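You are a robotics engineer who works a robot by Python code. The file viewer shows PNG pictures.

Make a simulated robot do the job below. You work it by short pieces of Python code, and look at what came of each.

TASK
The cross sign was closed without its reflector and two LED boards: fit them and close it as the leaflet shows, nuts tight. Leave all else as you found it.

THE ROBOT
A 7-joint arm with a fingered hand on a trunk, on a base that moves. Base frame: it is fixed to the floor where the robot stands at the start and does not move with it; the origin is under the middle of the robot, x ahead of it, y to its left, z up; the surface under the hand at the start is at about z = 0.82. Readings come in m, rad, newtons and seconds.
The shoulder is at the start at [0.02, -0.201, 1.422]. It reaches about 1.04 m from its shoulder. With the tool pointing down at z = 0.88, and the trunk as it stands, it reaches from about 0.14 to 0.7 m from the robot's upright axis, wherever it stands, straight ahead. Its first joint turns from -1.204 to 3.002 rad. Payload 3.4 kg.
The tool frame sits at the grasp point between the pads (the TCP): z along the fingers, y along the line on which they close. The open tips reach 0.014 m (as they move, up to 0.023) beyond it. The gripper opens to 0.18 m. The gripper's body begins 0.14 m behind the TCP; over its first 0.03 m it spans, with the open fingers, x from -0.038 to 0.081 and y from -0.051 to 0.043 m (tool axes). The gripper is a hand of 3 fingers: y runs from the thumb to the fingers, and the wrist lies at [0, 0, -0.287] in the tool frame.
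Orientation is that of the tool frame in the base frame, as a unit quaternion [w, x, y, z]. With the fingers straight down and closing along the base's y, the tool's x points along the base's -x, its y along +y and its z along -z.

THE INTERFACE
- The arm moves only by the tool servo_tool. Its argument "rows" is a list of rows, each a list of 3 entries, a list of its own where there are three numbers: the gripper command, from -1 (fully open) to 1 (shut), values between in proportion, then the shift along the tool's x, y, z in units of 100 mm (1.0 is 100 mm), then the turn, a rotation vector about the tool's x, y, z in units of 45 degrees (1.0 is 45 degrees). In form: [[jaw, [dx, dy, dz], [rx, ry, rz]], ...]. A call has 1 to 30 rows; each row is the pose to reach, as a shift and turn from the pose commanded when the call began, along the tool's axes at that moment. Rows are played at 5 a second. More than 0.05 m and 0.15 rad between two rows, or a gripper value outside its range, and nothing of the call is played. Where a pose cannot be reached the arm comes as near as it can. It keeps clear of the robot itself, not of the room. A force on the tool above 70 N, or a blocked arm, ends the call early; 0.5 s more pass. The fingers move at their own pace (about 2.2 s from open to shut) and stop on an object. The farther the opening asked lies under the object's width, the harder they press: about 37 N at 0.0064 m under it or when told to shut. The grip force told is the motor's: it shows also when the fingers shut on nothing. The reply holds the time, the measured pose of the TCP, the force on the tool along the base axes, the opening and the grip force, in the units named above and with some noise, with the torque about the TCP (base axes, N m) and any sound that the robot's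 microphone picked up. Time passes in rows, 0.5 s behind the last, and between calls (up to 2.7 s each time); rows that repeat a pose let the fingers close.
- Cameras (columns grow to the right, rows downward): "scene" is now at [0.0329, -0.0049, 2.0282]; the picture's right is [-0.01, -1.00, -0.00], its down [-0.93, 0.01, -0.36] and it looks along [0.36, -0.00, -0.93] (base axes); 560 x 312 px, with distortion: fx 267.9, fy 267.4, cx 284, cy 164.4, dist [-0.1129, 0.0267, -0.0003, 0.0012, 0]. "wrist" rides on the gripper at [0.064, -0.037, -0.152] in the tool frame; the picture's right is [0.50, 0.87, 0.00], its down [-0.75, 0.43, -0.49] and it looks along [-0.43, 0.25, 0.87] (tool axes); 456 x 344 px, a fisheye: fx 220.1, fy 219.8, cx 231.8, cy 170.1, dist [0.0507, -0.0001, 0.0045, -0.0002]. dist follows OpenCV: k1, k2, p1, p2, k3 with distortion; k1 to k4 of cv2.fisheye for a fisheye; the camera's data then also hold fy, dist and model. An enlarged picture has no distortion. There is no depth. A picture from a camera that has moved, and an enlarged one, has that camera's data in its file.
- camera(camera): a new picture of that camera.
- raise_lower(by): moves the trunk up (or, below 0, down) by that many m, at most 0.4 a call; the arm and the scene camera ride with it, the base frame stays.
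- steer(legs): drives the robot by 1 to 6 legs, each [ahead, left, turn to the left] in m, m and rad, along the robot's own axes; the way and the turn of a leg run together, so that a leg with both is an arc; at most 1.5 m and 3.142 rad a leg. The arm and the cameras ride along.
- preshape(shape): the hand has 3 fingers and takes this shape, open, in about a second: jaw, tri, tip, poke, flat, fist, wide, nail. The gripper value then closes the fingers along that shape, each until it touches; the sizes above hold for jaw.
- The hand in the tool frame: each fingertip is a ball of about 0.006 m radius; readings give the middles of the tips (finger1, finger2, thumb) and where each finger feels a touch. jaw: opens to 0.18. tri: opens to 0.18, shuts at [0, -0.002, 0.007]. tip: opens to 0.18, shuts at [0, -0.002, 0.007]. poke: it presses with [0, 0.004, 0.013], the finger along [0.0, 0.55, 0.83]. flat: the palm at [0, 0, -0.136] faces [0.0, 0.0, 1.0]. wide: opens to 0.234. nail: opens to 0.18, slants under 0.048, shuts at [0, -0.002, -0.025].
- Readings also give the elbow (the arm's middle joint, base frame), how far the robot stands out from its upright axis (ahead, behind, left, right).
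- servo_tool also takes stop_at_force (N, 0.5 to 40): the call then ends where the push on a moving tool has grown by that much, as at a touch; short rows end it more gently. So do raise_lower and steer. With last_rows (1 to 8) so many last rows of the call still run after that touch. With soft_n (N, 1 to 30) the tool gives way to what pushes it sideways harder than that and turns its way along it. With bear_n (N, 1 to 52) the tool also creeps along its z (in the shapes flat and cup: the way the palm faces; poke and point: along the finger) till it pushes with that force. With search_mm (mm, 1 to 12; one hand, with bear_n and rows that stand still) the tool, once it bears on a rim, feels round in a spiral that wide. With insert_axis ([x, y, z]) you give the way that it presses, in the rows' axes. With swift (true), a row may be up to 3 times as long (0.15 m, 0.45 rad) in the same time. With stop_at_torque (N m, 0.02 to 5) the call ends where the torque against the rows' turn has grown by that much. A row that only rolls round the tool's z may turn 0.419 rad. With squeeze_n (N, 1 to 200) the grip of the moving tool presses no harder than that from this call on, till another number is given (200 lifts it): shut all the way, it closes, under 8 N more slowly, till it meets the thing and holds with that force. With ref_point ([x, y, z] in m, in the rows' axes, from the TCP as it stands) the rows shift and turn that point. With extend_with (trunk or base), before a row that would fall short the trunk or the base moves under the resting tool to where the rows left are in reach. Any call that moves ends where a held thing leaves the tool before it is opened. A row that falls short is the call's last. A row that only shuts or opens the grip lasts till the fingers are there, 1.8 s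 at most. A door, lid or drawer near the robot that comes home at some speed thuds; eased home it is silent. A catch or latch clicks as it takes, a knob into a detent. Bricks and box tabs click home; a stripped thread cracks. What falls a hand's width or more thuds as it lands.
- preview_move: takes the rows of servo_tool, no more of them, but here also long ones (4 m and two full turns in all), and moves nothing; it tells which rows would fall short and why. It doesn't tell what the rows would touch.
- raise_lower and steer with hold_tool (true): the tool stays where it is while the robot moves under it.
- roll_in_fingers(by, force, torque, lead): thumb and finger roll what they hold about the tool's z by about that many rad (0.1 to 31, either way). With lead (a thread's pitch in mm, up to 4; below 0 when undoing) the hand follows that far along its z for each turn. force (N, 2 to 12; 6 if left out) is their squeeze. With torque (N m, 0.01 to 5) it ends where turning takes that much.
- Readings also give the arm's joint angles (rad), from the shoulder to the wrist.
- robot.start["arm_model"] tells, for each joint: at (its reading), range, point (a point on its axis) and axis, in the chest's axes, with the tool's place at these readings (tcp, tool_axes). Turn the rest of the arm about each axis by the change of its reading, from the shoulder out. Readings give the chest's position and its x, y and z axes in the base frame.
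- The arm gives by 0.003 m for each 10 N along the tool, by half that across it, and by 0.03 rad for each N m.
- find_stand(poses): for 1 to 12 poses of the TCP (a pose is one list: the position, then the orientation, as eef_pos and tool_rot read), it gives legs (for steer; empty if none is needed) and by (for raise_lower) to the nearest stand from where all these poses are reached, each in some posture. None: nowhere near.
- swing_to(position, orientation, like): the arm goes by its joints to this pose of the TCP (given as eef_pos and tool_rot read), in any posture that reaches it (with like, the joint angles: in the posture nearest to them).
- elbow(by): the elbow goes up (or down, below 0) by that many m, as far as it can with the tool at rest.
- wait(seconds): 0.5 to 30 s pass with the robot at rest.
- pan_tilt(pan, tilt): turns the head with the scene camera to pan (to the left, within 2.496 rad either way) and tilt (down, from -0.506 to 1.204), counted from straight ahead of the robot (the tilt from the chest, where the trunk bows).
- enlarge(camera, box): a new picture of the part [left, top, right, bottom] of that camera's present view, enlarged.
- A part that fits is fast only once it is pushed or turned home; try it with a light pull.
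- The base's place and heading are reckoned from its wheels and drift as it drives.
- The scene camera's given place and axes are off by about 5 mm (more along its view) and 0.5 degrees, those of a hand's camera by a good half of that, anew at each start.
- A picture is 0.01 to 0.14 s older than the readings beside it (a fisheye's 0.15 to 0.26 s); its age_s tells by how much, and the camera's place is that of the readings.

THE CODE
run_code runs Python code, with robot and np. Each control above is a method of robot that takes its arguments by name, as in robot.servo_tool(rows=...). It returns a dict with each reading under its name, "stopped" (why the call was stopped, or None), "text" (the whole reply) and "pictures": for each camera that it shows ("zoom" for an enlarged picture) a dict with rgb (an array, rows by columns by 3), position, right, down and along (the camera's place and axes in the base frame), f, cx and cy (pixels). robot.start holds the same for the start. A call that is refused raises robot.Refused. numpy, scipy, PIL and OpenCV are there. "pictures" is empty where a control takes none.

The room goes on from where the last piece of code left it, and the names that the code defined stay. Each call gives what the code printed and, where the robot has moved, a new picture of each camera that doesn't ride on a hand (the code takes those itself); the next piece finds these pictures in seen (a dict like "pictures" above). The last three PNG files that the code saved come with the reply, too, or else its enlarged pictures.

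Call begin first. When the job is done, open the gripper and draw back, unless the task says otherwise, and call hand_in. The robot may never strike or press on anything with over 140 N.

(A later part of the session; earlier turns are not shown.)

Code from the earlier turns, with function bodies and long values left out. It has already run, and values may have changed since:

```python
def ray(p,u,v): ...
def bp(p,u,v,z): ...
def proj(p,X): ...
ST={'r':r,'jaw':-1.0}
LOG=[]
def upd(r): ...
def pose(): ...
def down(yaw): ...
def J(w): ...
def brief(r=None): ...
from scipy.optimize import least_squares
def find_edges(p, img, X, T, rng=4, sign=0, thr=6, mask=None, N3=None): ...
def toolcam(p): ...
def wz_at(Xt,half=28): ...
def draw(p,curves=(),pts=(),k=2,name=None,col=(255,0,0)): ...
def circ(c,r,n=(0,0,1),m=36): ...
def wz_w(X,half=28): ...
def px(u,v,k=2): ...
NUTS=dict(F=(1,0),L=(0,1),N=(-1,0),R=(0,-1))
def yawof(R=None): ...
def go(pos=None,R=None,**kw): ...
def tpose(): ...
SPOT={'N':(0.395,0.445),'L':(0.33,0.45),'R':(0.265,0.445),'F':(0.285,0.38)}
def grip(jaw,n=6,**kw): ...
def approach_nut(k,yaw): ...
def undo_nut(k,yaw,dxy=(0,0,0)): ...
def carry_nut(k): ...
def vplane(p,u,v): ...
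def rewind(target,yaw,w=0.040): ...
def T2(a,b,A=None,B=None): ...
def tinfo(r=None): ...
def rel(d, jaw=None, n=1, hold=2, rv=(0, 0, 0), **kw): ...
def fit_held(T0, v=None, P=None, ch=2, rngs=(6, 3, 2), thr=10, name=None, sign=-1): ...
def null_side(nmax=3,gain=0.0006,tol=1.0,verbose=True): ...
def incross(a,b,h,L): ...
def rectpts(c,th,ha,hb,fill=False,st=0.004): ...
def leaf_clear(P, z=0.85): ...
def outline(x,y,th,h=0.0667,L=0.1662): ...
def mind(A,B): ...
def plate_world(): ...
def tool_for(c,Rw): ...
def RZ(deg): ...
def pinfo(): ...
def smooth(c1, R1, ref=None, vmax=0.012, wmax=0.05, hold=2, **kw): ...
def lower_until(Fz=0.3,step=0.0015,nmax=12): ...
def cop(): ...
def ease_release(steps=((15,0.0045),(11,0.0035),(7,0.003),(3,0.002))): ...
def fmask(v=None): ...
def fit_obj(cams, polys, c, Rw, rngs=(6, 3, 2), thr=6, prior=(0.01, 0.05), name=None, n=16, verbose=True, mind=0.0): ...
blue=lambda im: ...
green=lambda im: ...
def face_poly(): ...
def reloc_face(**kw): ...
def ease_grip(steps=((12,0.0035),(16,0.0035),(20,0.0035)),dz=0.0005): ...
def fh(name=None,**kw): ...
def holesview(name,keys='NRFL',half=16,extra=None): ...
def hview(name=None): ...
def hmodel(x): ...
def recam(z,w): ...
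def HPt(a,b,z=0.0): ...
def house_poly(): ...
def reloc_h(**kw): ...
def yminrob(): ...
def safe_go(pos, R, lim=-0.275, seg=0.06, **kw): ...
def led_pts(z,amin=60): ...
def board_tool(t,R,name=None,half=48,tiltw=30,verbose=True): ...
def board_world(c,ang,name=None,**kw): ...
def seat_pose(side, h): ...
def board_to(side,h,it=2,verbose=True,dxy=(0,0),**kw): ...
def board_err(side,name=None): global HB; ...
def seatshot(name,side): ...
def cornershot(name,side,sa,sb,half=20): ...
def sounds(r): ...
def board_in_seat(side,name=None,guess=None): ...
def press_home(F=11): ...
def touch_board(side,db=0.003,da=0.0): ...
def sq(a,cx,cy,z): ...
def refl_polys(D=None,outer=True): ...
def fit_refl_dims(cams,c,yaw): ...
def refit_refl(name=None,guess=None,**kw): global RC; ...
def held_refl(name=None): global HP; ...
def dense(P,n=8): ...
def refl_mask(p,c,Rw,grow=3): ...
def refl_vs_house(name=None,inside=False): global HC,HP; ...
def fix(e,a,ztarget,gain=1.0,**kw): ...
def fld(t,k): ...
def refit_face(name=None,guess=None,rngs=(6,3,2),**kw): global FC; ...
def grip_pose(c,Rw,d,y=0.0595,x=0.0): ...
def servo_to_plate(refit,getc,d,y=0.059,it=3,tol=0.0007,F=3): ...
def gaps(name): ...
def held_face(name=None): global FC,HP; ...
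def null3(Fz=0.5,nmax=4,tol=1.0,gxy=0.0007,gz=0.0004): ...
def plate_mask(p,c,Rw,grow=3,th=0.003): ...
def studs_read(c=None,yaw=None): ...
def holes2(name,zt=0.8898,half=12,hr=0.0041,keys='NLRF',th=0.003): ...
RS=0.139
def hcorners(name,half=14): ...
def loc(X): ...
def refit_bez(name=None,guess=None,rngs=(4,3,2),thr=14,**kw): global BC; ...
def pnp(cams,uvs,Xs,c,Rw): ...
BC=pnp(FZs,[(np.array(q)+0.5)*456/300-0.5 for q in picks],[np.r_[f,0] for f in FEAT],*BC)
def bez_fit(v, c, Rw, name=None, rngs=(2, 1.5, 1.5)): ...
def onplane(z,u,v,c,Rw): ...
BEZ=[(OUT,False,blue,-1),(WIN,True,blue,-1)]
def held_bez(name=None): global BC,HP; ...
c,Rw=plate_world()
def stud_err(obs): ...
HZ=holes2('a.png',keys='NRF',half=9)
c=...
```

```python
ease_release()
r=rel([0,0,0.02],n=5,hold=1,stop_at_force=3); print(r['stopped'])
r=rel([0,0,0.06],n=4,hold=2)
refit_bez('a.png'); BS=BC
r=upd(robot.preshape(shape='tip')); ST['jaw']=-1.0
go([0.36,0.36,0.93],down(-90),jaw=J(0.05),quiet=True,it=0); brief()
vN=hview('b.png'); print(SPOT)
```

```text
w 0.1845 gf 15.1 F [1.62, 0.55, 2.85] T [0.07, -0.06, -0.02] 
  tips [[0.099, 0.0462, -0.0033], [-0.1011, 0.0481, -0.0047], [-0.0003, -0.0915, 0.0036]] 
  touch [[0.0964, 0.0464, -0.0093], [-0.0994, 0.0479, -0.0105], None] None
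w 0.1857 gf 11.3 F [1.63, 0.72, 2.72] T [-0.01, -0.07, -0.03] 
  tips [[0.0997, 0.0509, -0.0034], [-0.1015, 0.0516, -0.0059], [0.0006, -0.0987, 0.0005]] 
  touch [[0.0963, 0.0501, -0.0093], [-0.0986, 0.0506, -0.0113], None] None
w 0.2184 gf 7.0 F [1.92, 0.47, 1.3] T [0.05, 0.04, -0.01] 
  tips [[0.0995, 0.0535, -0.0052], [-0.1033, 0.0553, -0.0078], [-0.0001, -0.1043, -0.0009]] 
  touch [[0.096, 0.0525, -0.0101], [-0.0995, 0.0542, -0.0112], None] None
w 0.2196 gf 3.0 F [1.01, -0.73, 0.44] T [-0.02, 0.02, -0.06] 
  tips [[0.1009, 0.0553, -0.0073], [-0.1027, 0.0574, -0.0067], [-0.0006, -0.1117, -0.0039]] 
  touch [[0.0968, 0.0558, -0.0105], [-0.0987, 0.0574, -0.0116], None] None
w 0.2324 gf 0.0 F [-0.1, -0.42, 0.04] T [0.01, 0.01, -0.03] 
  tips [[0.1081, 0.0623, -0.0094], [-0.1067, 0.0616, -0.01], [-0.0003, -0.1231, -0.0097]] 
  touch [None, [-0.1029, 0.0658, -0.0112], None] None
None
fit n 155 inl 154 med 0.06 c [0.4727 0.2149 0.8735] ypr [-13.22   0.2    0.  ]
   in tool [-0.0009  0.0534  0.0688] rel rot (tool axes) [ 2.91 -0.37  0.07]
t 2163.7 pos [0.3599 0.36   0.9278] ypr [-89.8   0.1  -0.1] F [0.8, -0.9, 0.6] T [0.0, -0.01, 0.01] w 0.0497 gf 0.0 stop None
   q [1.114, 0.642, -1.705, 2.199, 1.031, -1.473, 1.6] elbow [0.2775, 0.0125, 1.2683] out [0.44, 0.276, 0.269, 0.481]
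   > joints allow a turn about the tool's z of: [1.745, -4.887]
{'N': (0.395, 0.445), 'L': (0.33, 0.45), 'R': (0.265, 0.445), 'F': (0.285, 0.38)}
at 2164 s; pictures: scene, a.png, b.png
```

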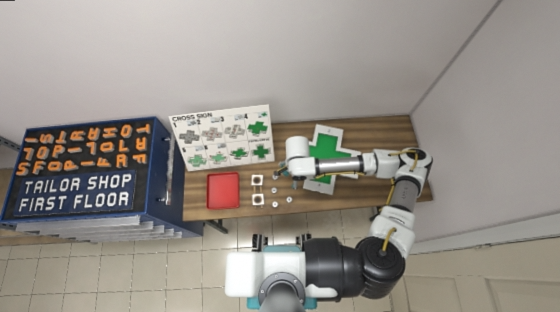

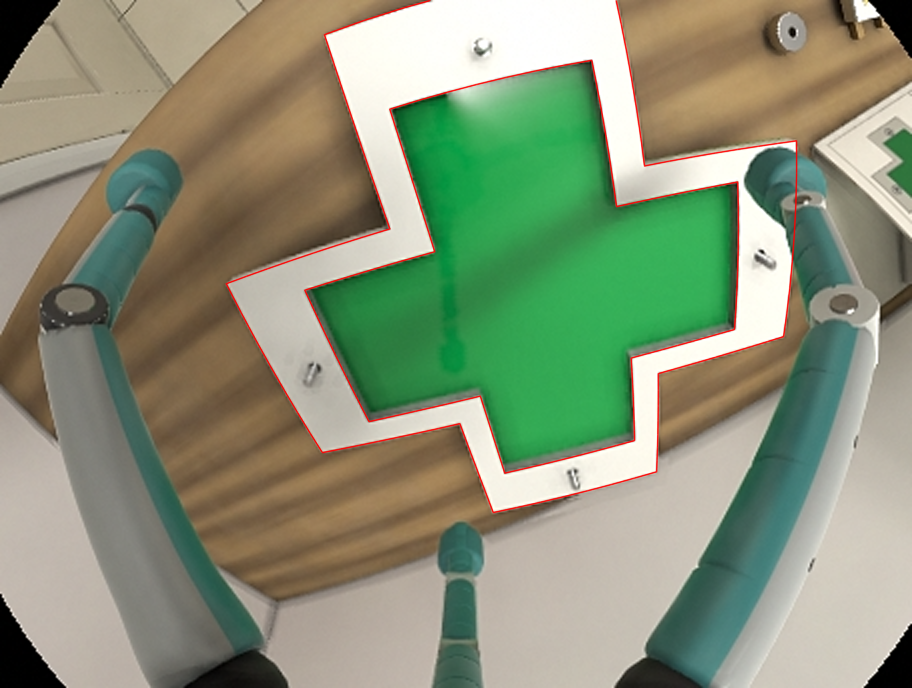

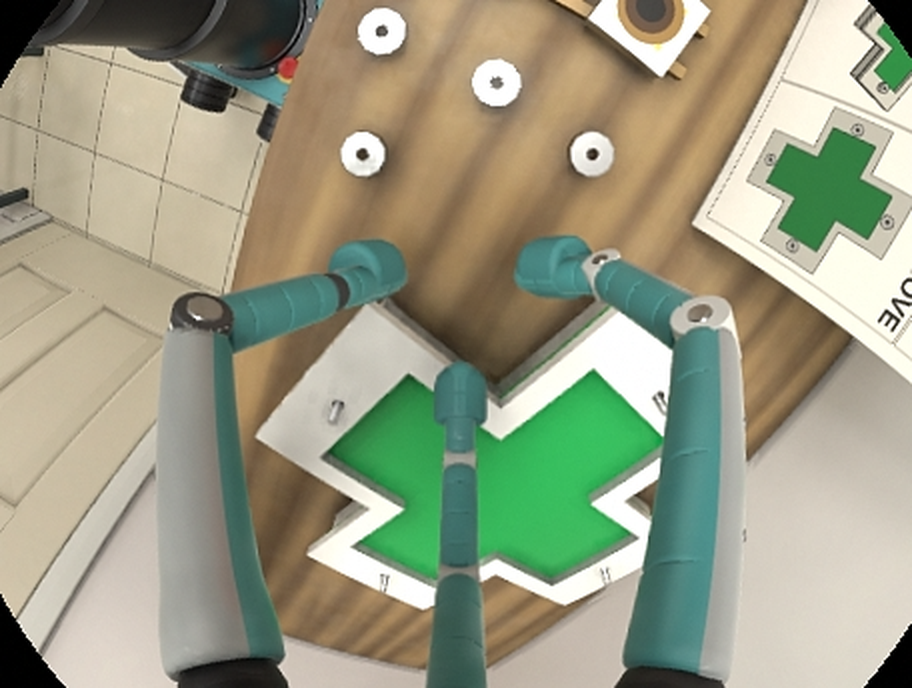

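```python
for i,t in enumerate(LOG[:300]):
    if t and ('roll' in t or 'stroke' in t):
        print(i,fld(t,'clock'),fld(t,'eef_pos'),fld(t,'width'),fld(t,'gripper_force'),fld(t,'force'),fld(t,'joint angles')[-8:],sounds({'text':t}))
NP={k:bp(vN[0],*px(*uv),0.836) for k,uv in dict(R=(381,31),L=(496,82),F=(363,154),N=(592,154)).items()}; print(NP)
```

```text
77 152.0 [0.338, 0.2471, 0.888] 0.0292 0.0 [0.0, 0.8, -0.4]  -2.543] ['fingers rolled: -6.283', 'strokes: 3']
79 211.6 [0.3379, 0.2473, 0.8909] 0.032 0.0 [-0.4, -0.1, -0.4]  -2.587] ['fingers rolled: -12.566', 'strokes: 5']
84 258.1 [0.3381, 0.2466, 0.8979] 0.0199 4.3 [-0.8, -0.2, 0.1]  -2.745] ['fingers rolled: -9.599', 'strokes: 4', 'stopped: it has come off its thread and is still held']
109 359.4 [0.506, 0.3525, 0.8932] 0.0315 0.1 [0.7, -0.6, -0.3] , -2.73] ['fingers rolled: -17.279', 'strokes: 6']
110 403.2 [0.5059, 0.3527, 0.8988] 0.0224 4.7 [-0.3, 0.5, 0.1]  -2.728] ['fingers rolled: -9.425', 'strokes: 4', 'stopped: it has come off its thread and is still held']
133 511.6 [0.4429, 0.0798, 0.8938] 0.032 0.0 [0.5, 0.1, 0.4]  -2.789] ['fingers rolled: -16.93', 'strokes: 6']
134 555.1 [0.4445, 0.0793, 0.8993] 0.0223 5.2 [-0.5, 0.4, -0.6]  -2.628] ['fingers rolled: -9.25', 'strokes: 4', 'stopped: it has come off its thread and is still held']
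166 608.5 [0.6129, 0.1826, 0.8914] 0.0299 0.1 [0.0, 0.5, -0.7]  -1.847] ['fingers rolled: -3.107', 'strokes: 2']
176 631.4 [0.6087, 0.1852, 0.8898] 0.032 0.0 [-0.2, 0.0, 0.1]  -1.857] ['fingers rolled: -3.107', 'strokes: 2']
182 651.8 [0.6098, 0.184, 0.891] 0.0321 0.0 [0.8, -0.7, 0.1]  -1.862] ['fingers rolled: -3.107', 'strokes: 2']
188 672.4 [0.6111, 0.1857, 0.8918] 0.0344 0.1 [0.4, -0.7, -0.1]  -1.878] ['fingers rolled: -3.107', 'strokes: 2']
197 694.0 [0.6107, 0.1838, 0.8936] 0.0302 0.1 [-0.3, 0.7, 0.4]  -1.869] ['fingers rolled: -3.107', 'strokes: 2']
203 714.6 [0.6143, 0.1858, 0.8926] 0.029 0.0 [-0.6, 0.0, 0.0]  -1.895] ['fingers rolled: -3.107', 'strokes: 2']
209 735.1 [0.6128, 0.1863, 0.8937] 0.0304 0.2 [0.0, -0.4, -0.5]  -1.895] ['fingers rolled: -3.107', 'strokes: 2']
218 757.0 [0.6115, 0.1847, 0.8952] 0.0268 0.1 [-0.4, -0.1, 0.0]  -1.904] ['fingers rolled: -3.107', 'strokes: 2']
224 775.6 [0.6115, 0.1856, 0.9018] 0.0211 6.8 [-1.1, 0.1, 0.5]  -1.906] ['fingers rolled: -3.107', 'strokes: 2', 'stopped: it has come off its thread and is still held']
{'R': array([0.2643, 0.4438, 0.836 ]), 'L': array([0.3292, 0.4487, 0.836 ]), 'F': array([0.2863, 0.3811, 0.836 ]), 'N': array([0.3932, 0.4441, 0.836 ])}
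at 2164 s; pictures: none, as the robot has not moved
```

```python
def fit_circle3(z,c,r0,zc,sign,rngs=(25,8,4),fn=lambda im:im.mean(2),thr=1.2,fix_r=False,n=48,mask=None):
    # horizontal circle at height zc in camera z's frame; returns centre, radius
    x=np.r_[c[:2],r0]; a=np.linspace(0,2*np.pi,n,endpoint=False); N=np.c_[np.cos(a),np.sin(a),0*a]; T_=np.c_[-np.sin(a),np.cos(a),0*a]
    img=fn(z['rgb'].astype(float)); P=lambda x:np.r_[x[:2],zc]+N*x[2]
    for rng in rngs:
        e,nn,ok=find_edges(z,img,P(x),T_,rng,sign,thr,mask,N)
        f=lambda y:np.r_[((proj(z,P(y))[ok]-e[ok])*nn[ok]).sum(1),(y[2]-r0)*(1e5 if fix_r else 1e3)]
        s=least_squares(f,x,loss='cauchy',f_scale=1.0,x_scale=1e-3); x=s.x
    return np.r_[x[:2],zc],x[2],(np.abs(s.fun[:-1])<1.5).sum()
def nut_on_table(g,name=None):
    upd(robot.wait(seconds=0.5)); z=wz_w(g,30)
    c,r,n=fit_circle3(z,g,0.0123,0.8362,0,rngs=(22,8,4))
    c2,r2,n2=fit_circle3(z,c,0.0032,0.8362,0,rngs=(8,4))
    print('nut outer',c,round(r,4),n,'hole',c2,round(r2,4),n2)
    if name: draw(z,[circ(c,r),circ(c2,r2)],name=name,k=2)
    return c,c2
k='N'; g=NP[k]
go([g[0],g[1],0.90],down(-90),jaw=J(0.042),quiet=True,it=0); go([g[0],g[1],0.862],down(-90),quiet=True)
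c,c2=nut_on_table(g,'a.png'); brief()
```

```text
nut outer [0.3944 0.446  0.8362] 0.0124 37 hole [0.3944 0.446  0.8362] 0.0033 46
t 2167.9 pos [0.3925 0.4449 0.8625] ypr [-90.   -0.2  -0.2] F [0.2, 0.2, -0.1] T [0.01, -0.01, 0.04] w 0.042 gf 0.1 stop None
   q [1.04, 0.384, -1.733, 1.878, 0.979, -1.405, 1.581] elbow [0.3, 0.0975, 1.228] out [0.471, 0.275, 0.269, 0.384]
   > mean force: [0.13, 0.04, 0.06]
at 2168 s; pictures: scene, a.png
```

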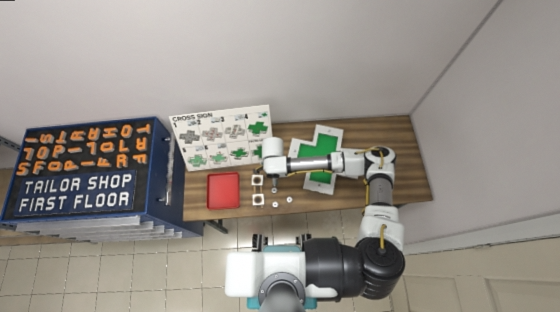

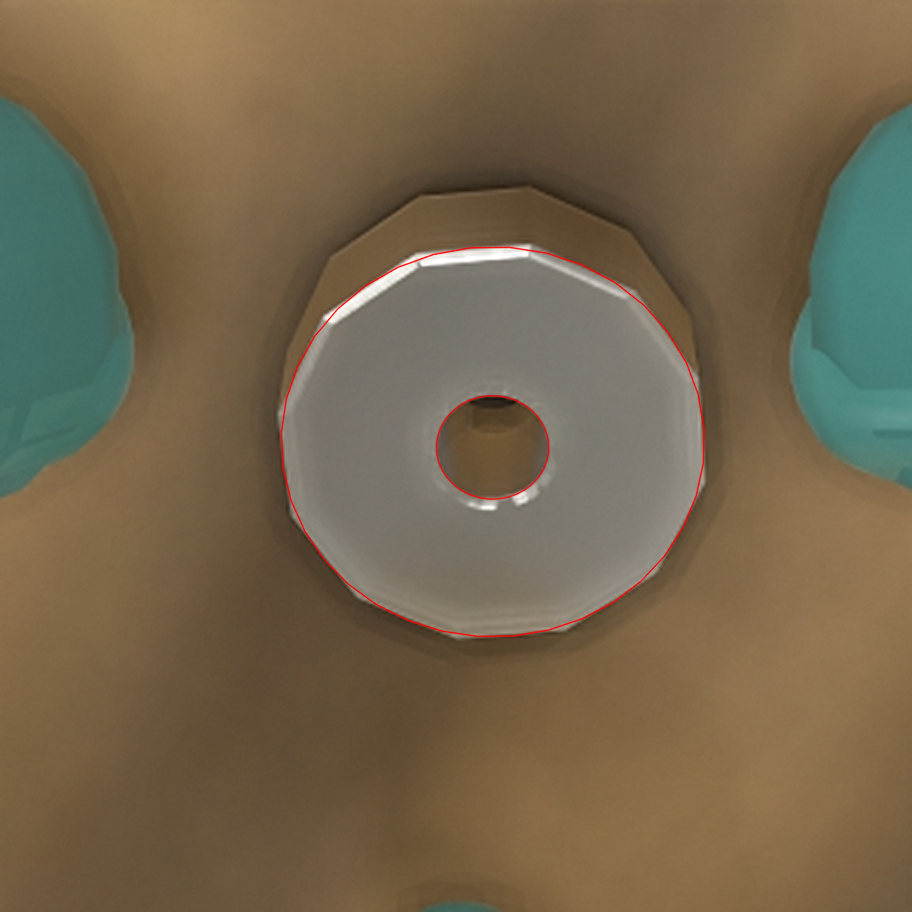

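```python
def held_nut(name=None,zt=None):
    # centre of the hole on the nut's top, in the tool frame
    global NT
    zt=NT[2] if zt is None else zt
    upd(robot.wait(seconds=0.5)); z=toolcam(wz_at(np.array([0,0,zt]),30))
    c,r,n=fit_circle3(z,[NT[0],NT[1],zt],0.0124,zt,0,rngs=(18,8,4))
    c2,r2,n2=fit_circle3(z,c,0.0033,zt,0,rngs=(8,4))
    print('held nut outer',c,round(r,5),n,'hole',c2,round(r2,5),n2,'w',ST['r']['width'],'F',ST['r']['mean force'])
    if name: draw(z,[circ(c,r),circ(c2,r2)],name=name,k=2)
    NT=c2; return c2
def take_nut(c):
    global NT
    r=go([c[0],c[1],0.846],down(-90),step=0.008,quiet=True,stop_at_force=3)
    c,c2=nut_on_table(c)
    r=go([c2[0],c2[1],0.8388],down(-90),step=0.003,quiet=True,stop_at_force=3,it=1)
    c,c2=nut_on_table(c2); p,R=pose(); print('in tool',R.inv().apply(c2-p),ST['r']['mean force'],ST['r'].get('touch'))
    r=grip(1.0,7,squeeze_n=8); tinfo()
    p,R=pose(); NT=np.array([0,0,p[2]-0.8362]); held_nut()
    r=rel([0,0,0.02],n=5,hold=1); held_nut('a.png'); tinfo()
take_nut(c2)
```

```text
nut outer [0.3938 0.4452 0.8362] 0.0124 38 hole [0.3938 0.4452 0.8362] 0.0033 48
nut outer [0.3949 0.4456 0.8362] 0.0124 37 hole [0.3949 0.4456 0.8362] 0.0033 48
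in tool [0.0014 0.001  0.0032] [-0.22, 0.35, -0.36] None
w 0.0217 gf 8.0 F [-0.28, -0.11, 0.12] T [0.02, -0.03, 0.04] 
  tips [[0.015, 0.0088, 0.0065], [-0.0145, 0.0097, 0.0071], [-0.0008, -0.014, 0.0071]] 
  touch [[0.0126, 0.006, 0.0069], [-0.0114, 0.0059, 0.0071], [-0.0003, -0.0109, 0.0068]] None
held nut outer [0.0012 0.0009 0.003 ] 0.01235 27 hole [0.0012 0.0009 0.003 ] 0.00328 47 w 0.0217 F [-0.09, 0.18, -0.38]
held nut outer [0.0008 0.0012 0.003 ] 0.01212 22 hole [0.0012 0.0009 0.003 ] 0.00328 48 w 0.0216 F [0.32, 0.0, -0.48]
w 0.0216 gf 8.0 F [0.32, 0.0, -0.48] T [-0.01, 0.01, -0.01] 
  tips [[0.015, 0.0088, 0.0065], [-0.0152, 0.0091, 0.007], [-0.0008, -0.014, 0.0071]] 
  touch [[0.0119, 0.0071, 0.007], [-0.0125, 0.0051, 0.0069], [0.0001, -0.0113, 0.0076]] None
at 2178 s; pictures: scene, a.png
```

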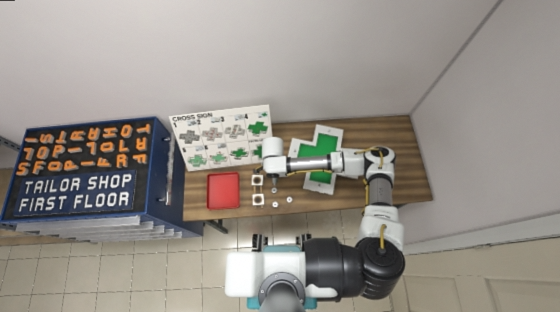

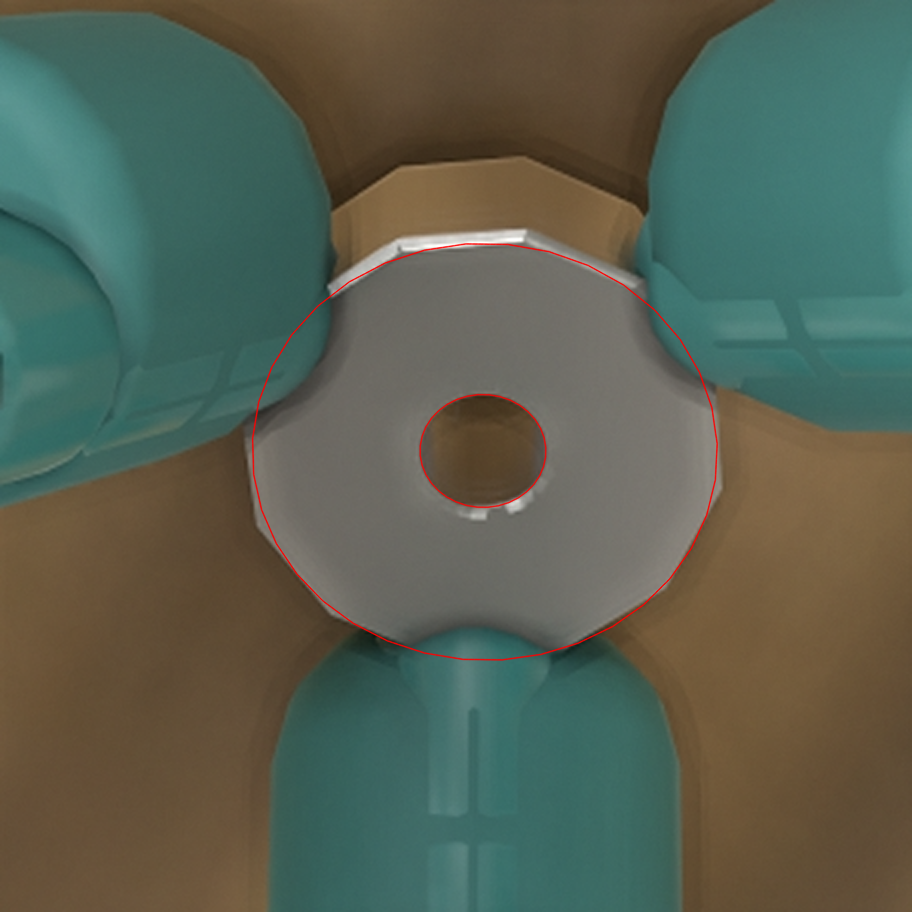

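```python
def fit_sign(name=None,rngs=(5,3,2)):
    global BS
    v=hview(); BS=fit_obj([v],BEZ,BS[0],BS[1],name=name,thr=12,rngs=rngs,prior=(0.01,0.02)); return v
def hole_w(k,z=0.0): return BS[0]+BS[1].apply(np.r_[RS*np.array(NUTS[k]),z])
def over_stud(k,yaw):
    p,R=pose()
    if p[2]<0.93: go([p[0],p[1],0.94],R,quiet=True,it=0)
    X=hole_w(k); safe_go([X[0],X[1],0.955],down(yaw))
    fit_sign('a.png'); z=wz_w(hole_w(k,0.008),18)
    draw(z,[circ(hole_w(k),0.0041),(circ(hole_w(k,0.016),0.0021),(0,255,255))],name='b.png'); brief(); return z
zs=over_stud('N',-43)
```

```text
at [0.3376, 0.2462, 0.9554] elbow [0.2108, -0.0848, 1.3307] ymin -0.159 xmax 0.407 q [1.239, 0.967, -1.81, 2.377, 1.063, -1.368, 0.661]
fit n 96 inl 96 med 0.07 c [0.4728 0.2146 0.8729] ypr [-13.33   0.03  -0.  ]
t 2185.8 pos [0.3377 0.2464 0.9556] ypr [-43.1   0.1   0.3] F [-0.5, -0.4, 0.3] T [-0.01, 0.02, 0.0] w 0.0213 gf 8.0 stop None
   q [1.239, 0.965, -1.81, 2.377, 1.063, -1.368, 0.663] elbow [0.2109, -0.0819, 1.3315] out [0.442, 0.277, 0.269, 0.579]
   > mean force: [0.0, -0.19, -0.32]
   > touch: [[0.0105, 0.0068, 0.0069], [-0.0122, 0.0051, 0.0065], [0.0001, -0.0108, 0.0068]]
at 2186 s; pictures: scene, a.png, b.png
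```

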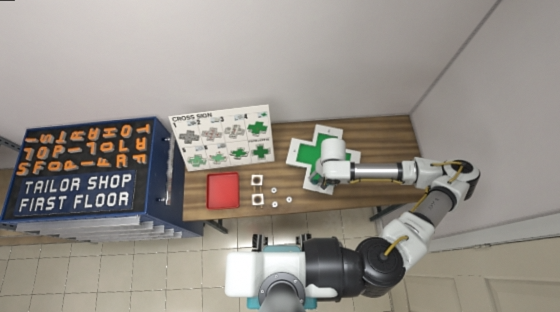

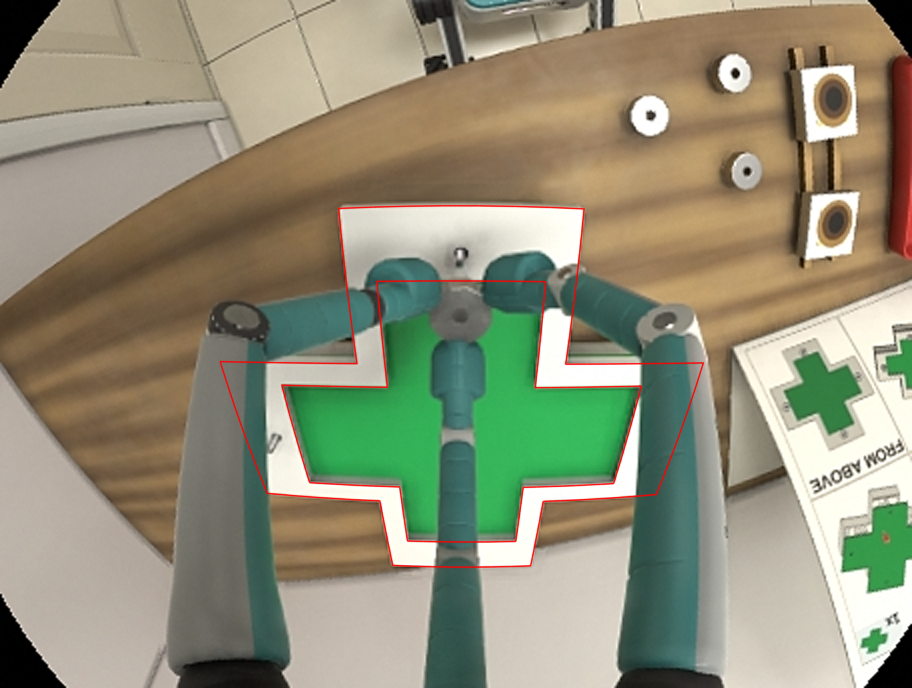

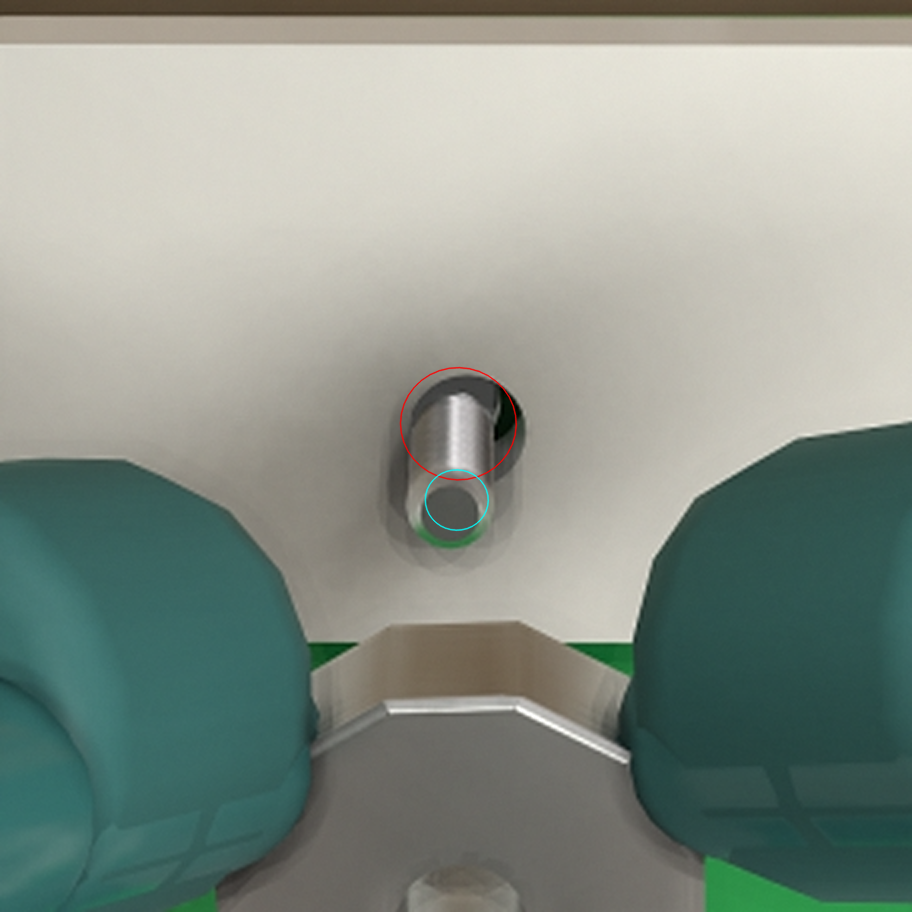

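```python
STB={}
def set_stud(k,z,u,v_):
    X=bp(z,*px(u,v_),BS[0][2]+0.016); STB[k]=BS[1].inv().apply(X-BS[0]); print(k,'stud in bezel frame',STB[k]*1000)
def stud_w(k,z=0.016): s=STB[k].copy(); s[2]=z; return BS[0]+BS[1].apply(s)
def nut_err(k,name=None):
    fit_sign(name,rngs=(4,2,2)); p,R=pose(); ax=R.apply([0,0,1]); top=p+R.apply(NT); bot=top+ax*0.0147
    e=bot-stud_w(k); print('   nut bottom - stud tip mm',(e*1000).round(2),'axis',np.degrees(ax[:2]).round(2),'F',ST['r']['mean force']); return e,ax
def align_nut(k,h,it=3,tol=0.00045):
    for i in range(it):
        e,ax=nut_err(k)
        if np.hypot(*e[:2])<tol and abs(e[2]-h)<0.0012: return e
        rv=np.cross(ax,[0,0,-1]); d=-(e-[0,0,h])
        r=rel(d,rv=rv,n=max(1,int(np.linalg.norm(d)/0.004)),hold=2,stop_at_force=3)
        if r['stopped']: brief(); break
    return nut_err(k)[0]
set_stud('N',zs,450,511)
e=align_nut('N',0.012,it=1); held_nut(); e=align_nut('N',0.002,it=4)
for i in range(5):
    r=rel([0,0,-0.001],n=1,hold=3); F=r['mean force']; print(r['eef_pos'],F,r['ft_torque'],sounds(r))
    if F[2]>1.0 or r['stopped']: break
nut_err('N'); held_nut('a.png')
```

```text
N stud in bezel frame [-138.1819   -0.4236   15.9201]
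fit n 96 inl 96 med 0.07 c [0.4729 0.2145 0.8728] ypr [-13.34   0.07  -0.05]
   nut bottom - stud tip mm [-0.97  1.91 48.95] axis [-0.13  0.3 ] F [-0.25, -0.24, -0.25]
fit n 87 inl 87 med 0.07 c [0.4729 0.2158 0.8729] ypr [-13.43   0.1   -0.04]
   nut bottom - stud tip mm [-0.65 -0.14 12.66] axis [-0.3  -0.13] F [0.14, -0.34, -0.22]
held nut outer [0.0006 0.0009 0.003 ] 0.01216 25 hole [0.0009 0.0006 0.003 ] 0.00329 37 w 0.0213 F [0.01, 0.02, -0.55]
fit n 87 inl 87 med 0.07 c [0.4728 0.2158 0.8728] ypr [-13.42   0.13  -0.08]
   nut bottom - stud tip mm [-0.58 -0.58 12.73] axis [-0.3  -0.13] F [-0.17, -0.08, -0.32]
fit n 84 inl 84 med 0.06 c [0.4737 0.2146 0.8727] ypr [-13.35   0.04  -0.06]
   nut bottom - stud tip mm [0.81 0.2  1.64] axis [ 0.17 -0.19] F [-0.45, 0.11, 0.24]
fit n 83 inl 83 med 0.06 c [0.4733 0.2152 0.8721] ypr [-13.34   0.1   -0.18]
   nut bottom - stud tip mm [ 0.07 -0.19  1.6 ] axis [ 0.17 -0.19] F [-0.12, -0.43, 0.1]
[0.339, 0.2456, 0.9074] [-0.11, -0.1, -0.73] [-0.05, 0.03, 0.02] []
[0.3389, 0.246, 0.9072] [-0.67, 0.42, 1.08] [0.01, -0.01, 0.02] []
fit n 84 inl 84 med 0.06 c [0.4737 0.2155 0.8727] ypr [-13.36   0.02  -0.06]
   nut bottom - stud tip mm [-0.39 -0.02  0.79] axis [ 0.17 -0.19] F [-0.65, -0.54, 1.22]
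held nut outer [0.0004 0.0009 0.003 ] 0.01213 23 hole [0.0008 0.0007 0.003 ] 0.00328 40 w 0.0213 F [-0.89, 0.15, 0.8]
at 2196 s; pictures: scene, a.png
```

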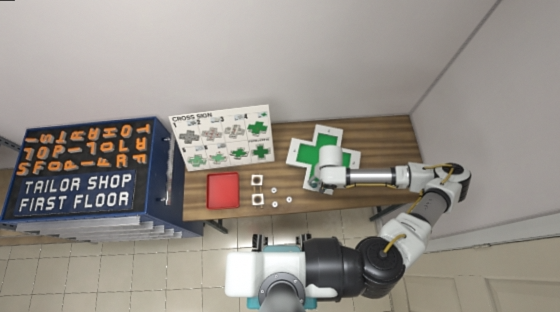

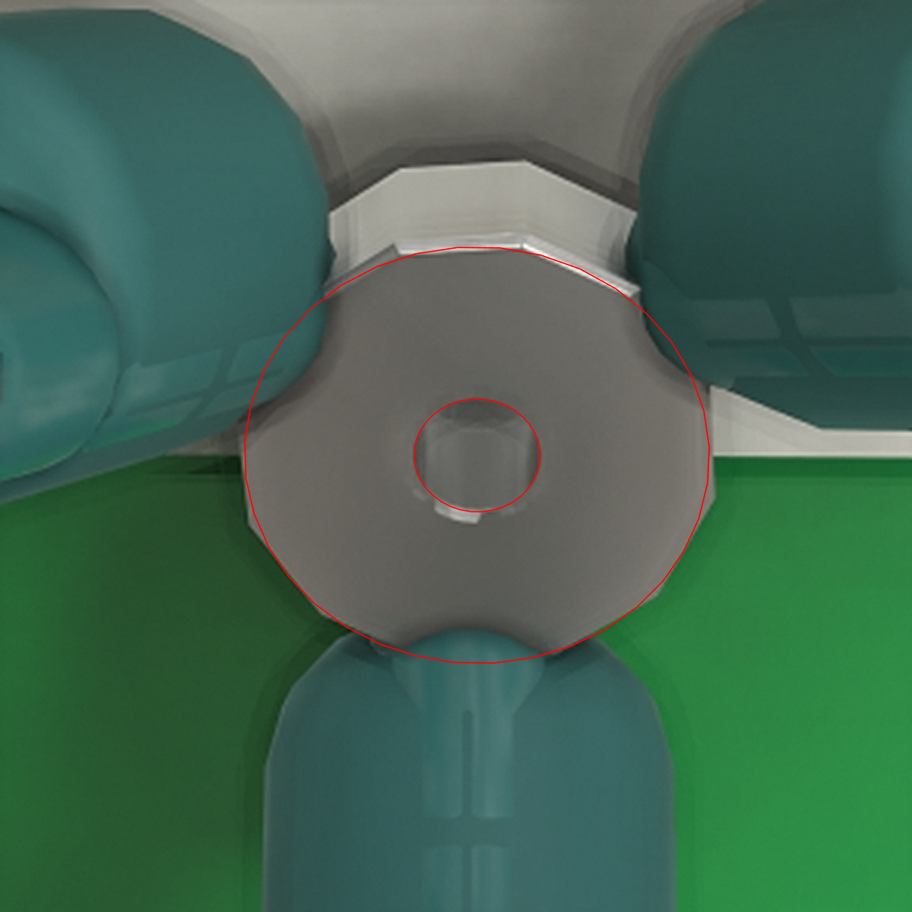

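```python
def feel_down(nmax=8,Fmax=3.5,step=0.001):
    for i in range(nmax):
        F=np.array(ST['r']['mean force']); d=np.zeros(3)
        if np.hypot(*F[:2])>0.6: d[:2]=np.clip(F[:2]*0.0005,-0.0007,0.0007)
        d[2]=-step if F[2]<2 else -step*0.4
        r=rel(d,n=1,hold=4); F=r['mean force']; print(r['eef_pos'],F,r['ft_torque'],r['width'],sounds(r))
        if F[2]>Fmax or r['stopped']: break
feel_down(6); nut_err('N'); held_nut('a.png')
```

```text
[0.3377, 0.2453, 0.9043] [-0.31, 0.12, 0.03] [-0.03, -0.02, 0.02] 0.0213 []
[0.339, 0.2457, 0.9043] [-0.52, 0.06, -0.03] [0.02, 0.0, -0.02] 0.0211 []
[0.339, 0.2457, 0.9043] [-0.41, 0.06, -0.23] [-0.01, -0.03, -0.02] 0.0211 []
[0.3394, 0.2456, 0.9026] [-0.19, -0.1, -0.24] [-0.01, 0.0, 0.0] 0.0213 []
[0.3382, 0.246, 0.9011] [-0.01, -0.34, -0.12] [0.01, 0.0, 0.01] 0.0213 []
[0.3373, 0.2452, 0.9] [-0.06, 0.16, -0.49] [-0.02, 0.02, -0.01] 0.0213 []
fit n 79 inl 79 med 0.07 c [0.4724 0.215  0.8724] ypr [-13.34   0.02  -0.13]
   nut bottom - stud tip mm [-0.61 -0.32 -6.06] axis [ 0.17 -0.19] F [-0.17, 0.21, -0.01]
held nut outer [0.0004 0.001  0.003 ] 0.01213 27 hole [0.0008 0.0008 0.003 ] 0.00327 46 w 0.0212 F [-0.29, 0.4, -0.3]
at 2203 s; pictures: scene, a.png
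```

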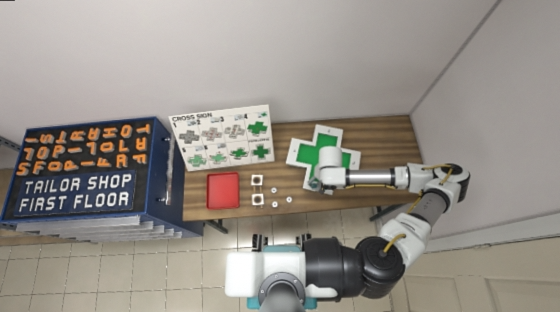

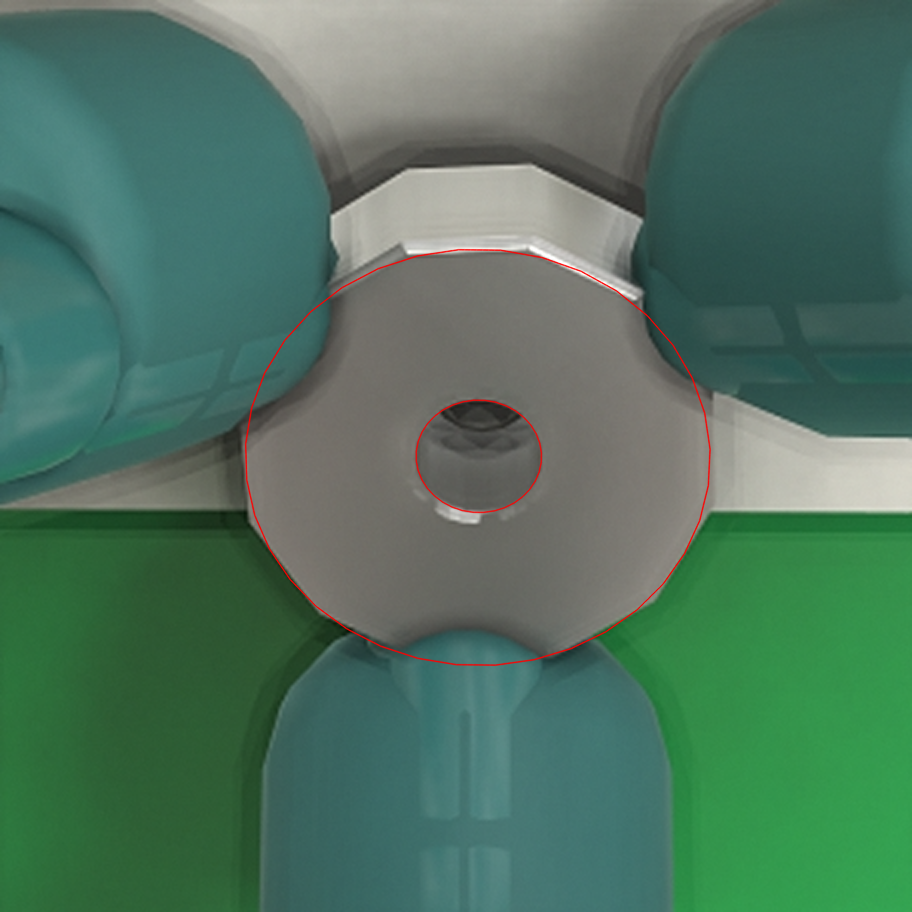

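```python
feel_down(10,Fmax=2.0); e,ax=nut_err('N'); held_nut('a.png'); brief()
```

```text
[0.3376, 0.2452, 0.8999] [-1.83, -0.03, -0.15] [0.0, 0.02, -0.01] 0.021 []
[0.3383, 0.2452, 0.8993] [-0.38, 0.15, -0.21] [0.0, 0.03, -0.03] 0.0208 []
[0.339, 0.2461, 0.8974] [-0.38, 0.46, -0.54] [-0.01, -0.01, 0.0] 0.0212 []
[0.337, 0.2455, 0.895] [-0.7, 0.36, -0.68] [0.0, 0.0, 0.04] 0.0212 []
[0.337, 0.2455, 0.8945] [-0.72, 0.23, 1.57] [-0.02, 0.01, 0.0] 0.0214 []
[0.3371, 0.246, 0.8957] [1.39, -0.02, 2.16] [-0.01, -0.02, 0.02] 0.0214 []
fit n 80 inl 80 med 0.07 c [0.473  0.2156 0.8729] ypr [-13.35   0.02  -0.06]
   nut bottom - stud tip mm [ -1.35   0.03 -10.95] axis [ 0.32 -0.13] F [1.64, -0.08, 2.55]
held nut outer [-0.      0.0012  0.003 ] 0.01216 26 hole [0.0004 0.0011 0.003 ] 0.00327 46 w 0.0214 F [1.59, 0.26, 2.93]
t 2211.2 pos [0.337  0.246  0.8957] ypr [-43.1  -0.3  -0.1] F [1.4, 0.1, 2.7] T [-0.04, -0.05, 0.05] w 0.0214 gf 8.0 stop None
   q [1.127, 0.927, -1.855, 2.276, 0.923, -1.297, 0.66] elbow [0.2098, -0.0738, 1.3007] out [0.44, 0.277, 0.269, 0.571]
   > mean force: [1.59, 0.26, 2.93]
   > touch: [[0.0106, 0.007, 0.0071], [-0.0124, 0.0059, 0.007], [-0.0001, -0.0105, 0.0072]]
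at 2211 s; pictures: scene, a.png
```

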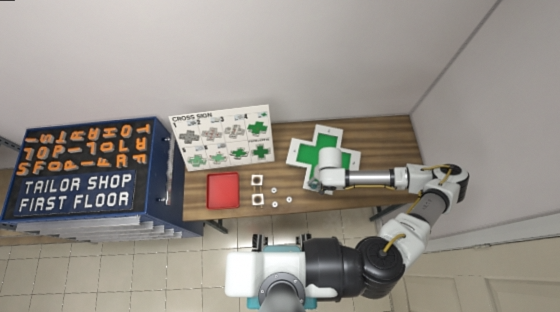

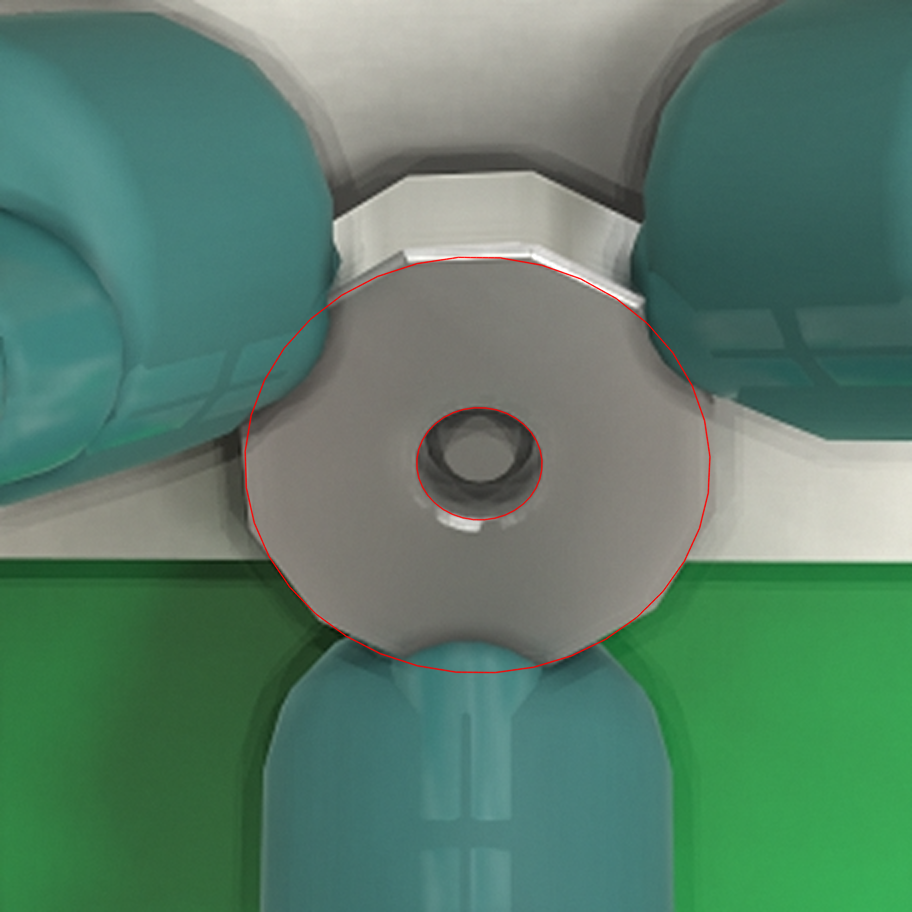

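```python
rel([0.0006,0,0],n=1,hold=3); print(ST['r']['mean force'])
r=upd(robot.roll_in_fingers(by=31,lead=1.0,force=7,torque=0.15)); brief()
def nut_view(name='a.png'):
    upd(robot.wait(seconds=0.5)); z=wz_at(np.array([0,0,0.004]),26); draw(z,name=name,k=2); return z
z=nut_view(); fit_sign(); p,R=pose(); print('tcp - stud axis at bezel',(p-stud_w('N',0))*1000)
```

```text
[0.41, 0.17, 2.63]
t 2273.2 pos [0.339  0.246  0.8901] ypr [156.9   0.2   0. ] F [0.9, 0.1, -0.4] T [0.03, -0.01, 0.03] w 0.03 gf 0.2 stop None
   q [0.056, 0.37, -0.527, 2.176, 0.384, -2.011, 2.677] elbow [0.0317, 0.0927, 1.0596] out [0.473, 0.277, 0.269, 0.406]
   > mean force: [0.06, 0.31, 0.04]
   > fingers rolled: 18.5
   > strokes: 7
fit n 101 inl 101 med 0.06 c [0.4745 0.2162 0.8719] ypr [-13.21  -0.07  -0.02]
tcp - stud axis at bezel [-0.8652 -1.2941 18.326 ]
at 2274 s; pictures: scene, a.png
```

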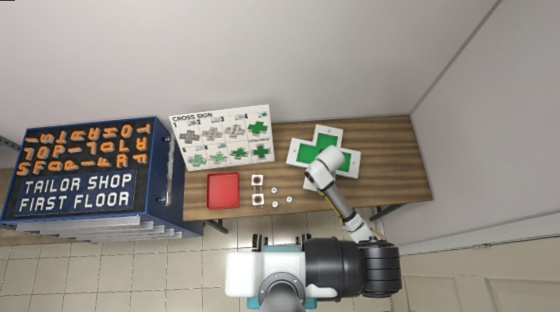

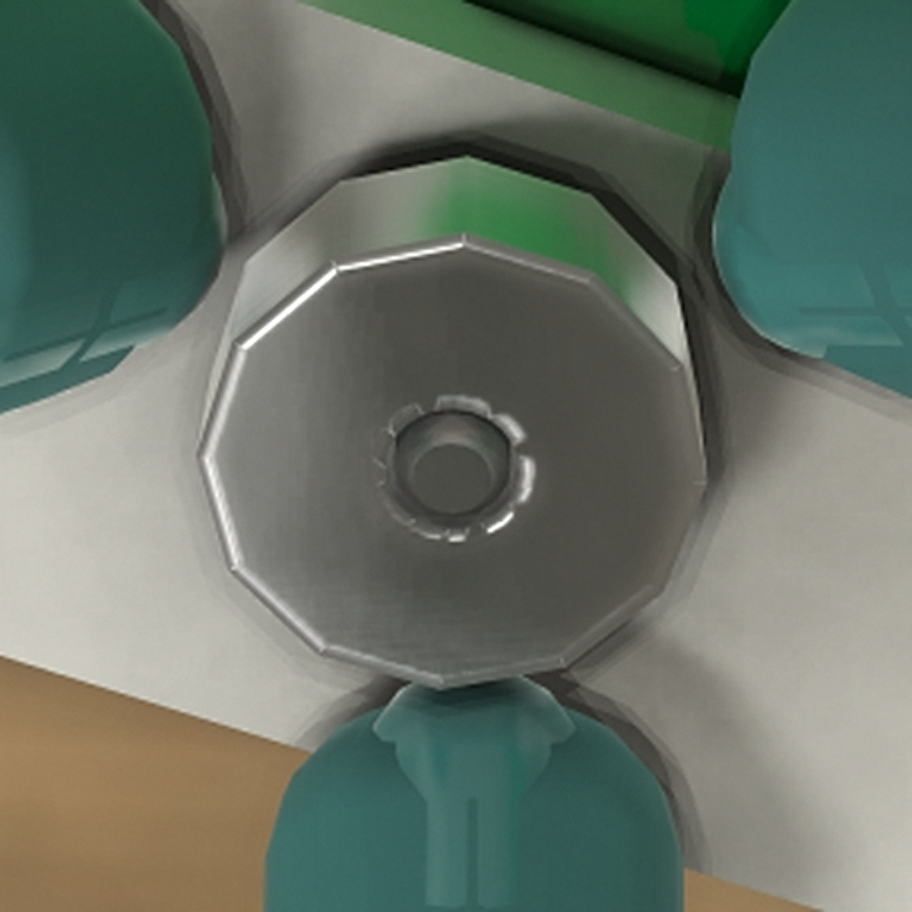

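```python
rel([0.0006,0.001,0.001],n=1,hold=2)
r=upd(robot.roll_in_fingers(by=18,lead=1.0,force=7,torque=0.15)); brief()
z=nut_view(); fit_sign(); p,R=pose(); print('tcp - stud axis at bezel',(p-stud_w('N',0))*1000)
```

```text
t 2343.1 pos [0.3395 0.2459 0.8886] ypr [130.5  -1.2   0.9] F [-0.8, -0.1, -0.1] T [0.0, 0.0, 0.01] w 0.0207 gf 6.7 stop the arm has no room for the strokes
   q [-0.002, 0.265, -0.438, 2.171, 0.267, -2.016, 3.004] elbow [0.0134, 0.1266, 1.0441] out [0.466, 0.277, 0.269, 0.365]
   > mean force: [-0.02, 0.91, -1.4]
   > touch: [[0.0092, 0.0054, 0.0078], [-0.0128, 0.0074, 0.0055], [-0.0003, -0.0134, 0.0068]]
   > fingers rolled: 6.266
   > strokes: 9
   > stopped: the arm has no room for the strokes
fit n 110 inl 110 med 0.09 c [0.4733 0.2162 0.8729] ypr [-13.1   -0.13  -0.07]
tcp - stud axis at bezel [ 0.9768 -1.0222 16.4014]
at 2344 s; pictures: scene, a.png
```

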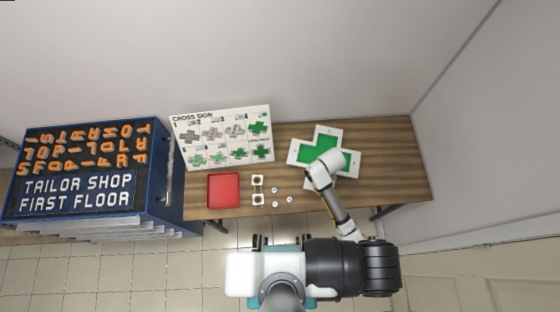

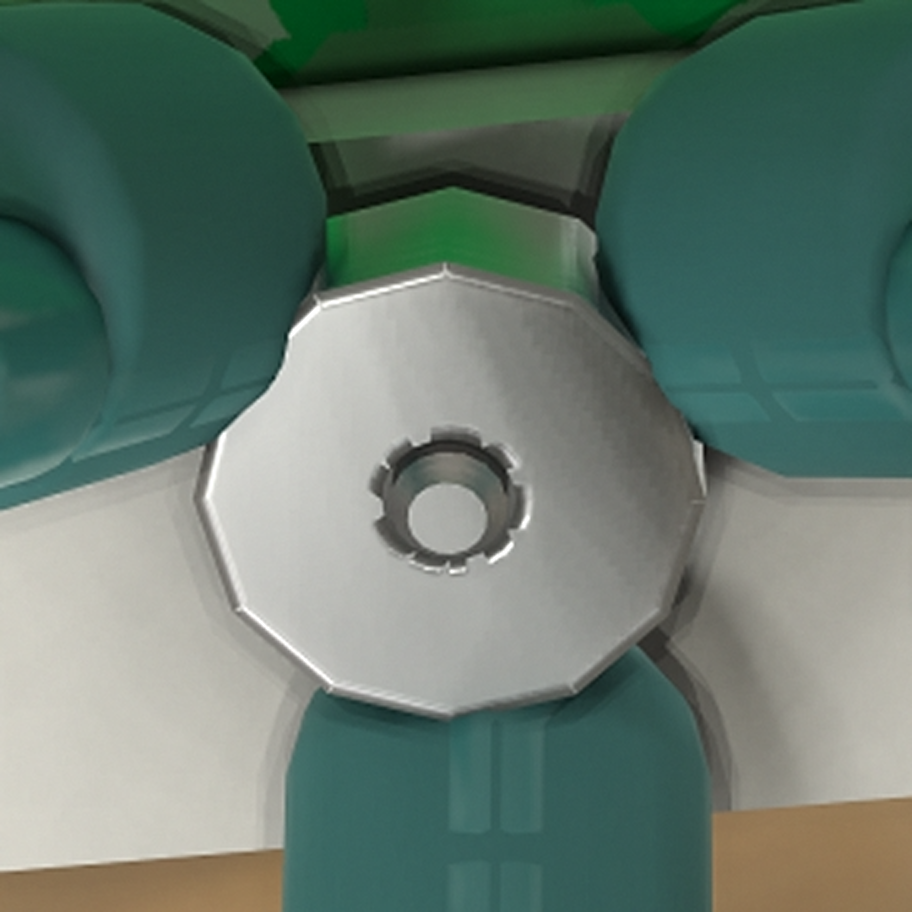

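```python
def spin(ang,step=0.3,dz=0.0,hold=1,**kw):
    # roll about the tool's z by ang (rad, + tightens)
    n=int(max(1,np.ceil(abs(ang)/step))); assert n+hold<=30
    rows=[[ST['jaw'],[0,0,dz*(i+1)/n/0.1],[0,0,ang*(i+1)/n/(np.pi/4)]] for i in range(n)]
    return upd(robot.servo_tool(rows=rows+[rows[-1]]*hold,**kw))
def centre_on(k,h=0.018,it=3,tol=0.0005):
    for i in range(it+1):
        fit_sign(rngs=(5,2,2)); p,R=pose(); ax=R.apply([0,0,1]); e=p+ax*0.007-stud_w(k,h-0.007)
        if (np.hypot(*e[:2])<tol and abs(e[2])<0.0008 and np.hypot(*ax[:2])<0.008) or i==it: break
        rel(-e,rv=np.cross(ax,[0,0,-1]),n=max(1,int(np.linalg.norm(e)/0.003)),hold=2,stop_at_force=5)
    print('   centred mm',(e*1000).round(2),'axis',np.degrees(ax[:2]).round(2),'yaw',round(yawof(),1),'q7',ST['r']['joint angles'][6],'elbow',ST['r']['elbow'])
grip(J(0.040),5); tinfo()
rel([0,0,0.003],n=1,hold=1)
r=spin(-1.7); r=spin(-1.7); brief()
r=upd(robot.elbow(by=0.12)); brief()
centre_on('N'); z=nut_view()
```

```text
w 0.0391 gf 0.1 F [-0.65, 0.45, 0.94] T [-0.04, 0.02, 0.04] 
  tips [[0.0235, 0.0135, 0.0068], [-0.0255, 0.0151, 0.0076], [-0.0001, -0.0258, 0.0085]] 
  touch [[0.0219, 0.0157, 0.0145], [-0.0268, 0.0107, 0.014], None] None
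t 2351.4 pos [0.3389 0.2453 0.8933] ypr [-34.7  -1.1   1.1] F [0.7, -0.5, 0.4] T [-0.01, 0.0, 0.03] w 0.0383 gf 0.0 stop None
   q [0.538, 0.881, -1.189, 2.262, 0.794, -1.573, 0.272] elbow [0.1284, -0.0624, 1.195] out [0.447, 0.277, 0.269, 0.562]
   > joints allow a turn about the tool's z of: [3.316, -3.491]
t 2353.2 pos [0.3398 0.2443 0.893 ] ypr [-34.9  -1.    1.2] F [-0.3, -1.0, 0.8] T [-0.03, -0.01, -0.02] w 0.0383 gf 0.1 stop None
   q [1.199, 0.935, -1.948, 2.281, 0.909, -1.222, 0.538] elbow [0.2155, -0.0757, 1.3142] out [0.447, 0.277, 0.269, 0.576]
fit n 95 inl 95 med 0.08 c [0.4731 0.2143 0.873 ] ypr [-13.24   0.02  -0.11]
fit n 96 inl 96 med 0.07 c [0.4725 0.2161 0.8735] ypr [-13.23  -0.06  -0.14]
fit n 95 inl 95 med 0.08 c [0.472  0.2148 0.8731] ypr [-13.25  -0.06  -0.13]
   centred mm [-0.19  0.04 -0.33] axis [0. 0.] yaw -34.8 q7 0.539 elbow [0.2194, -0.0694, 1.312]
at 2357 s; pictures: scene, a.png
```

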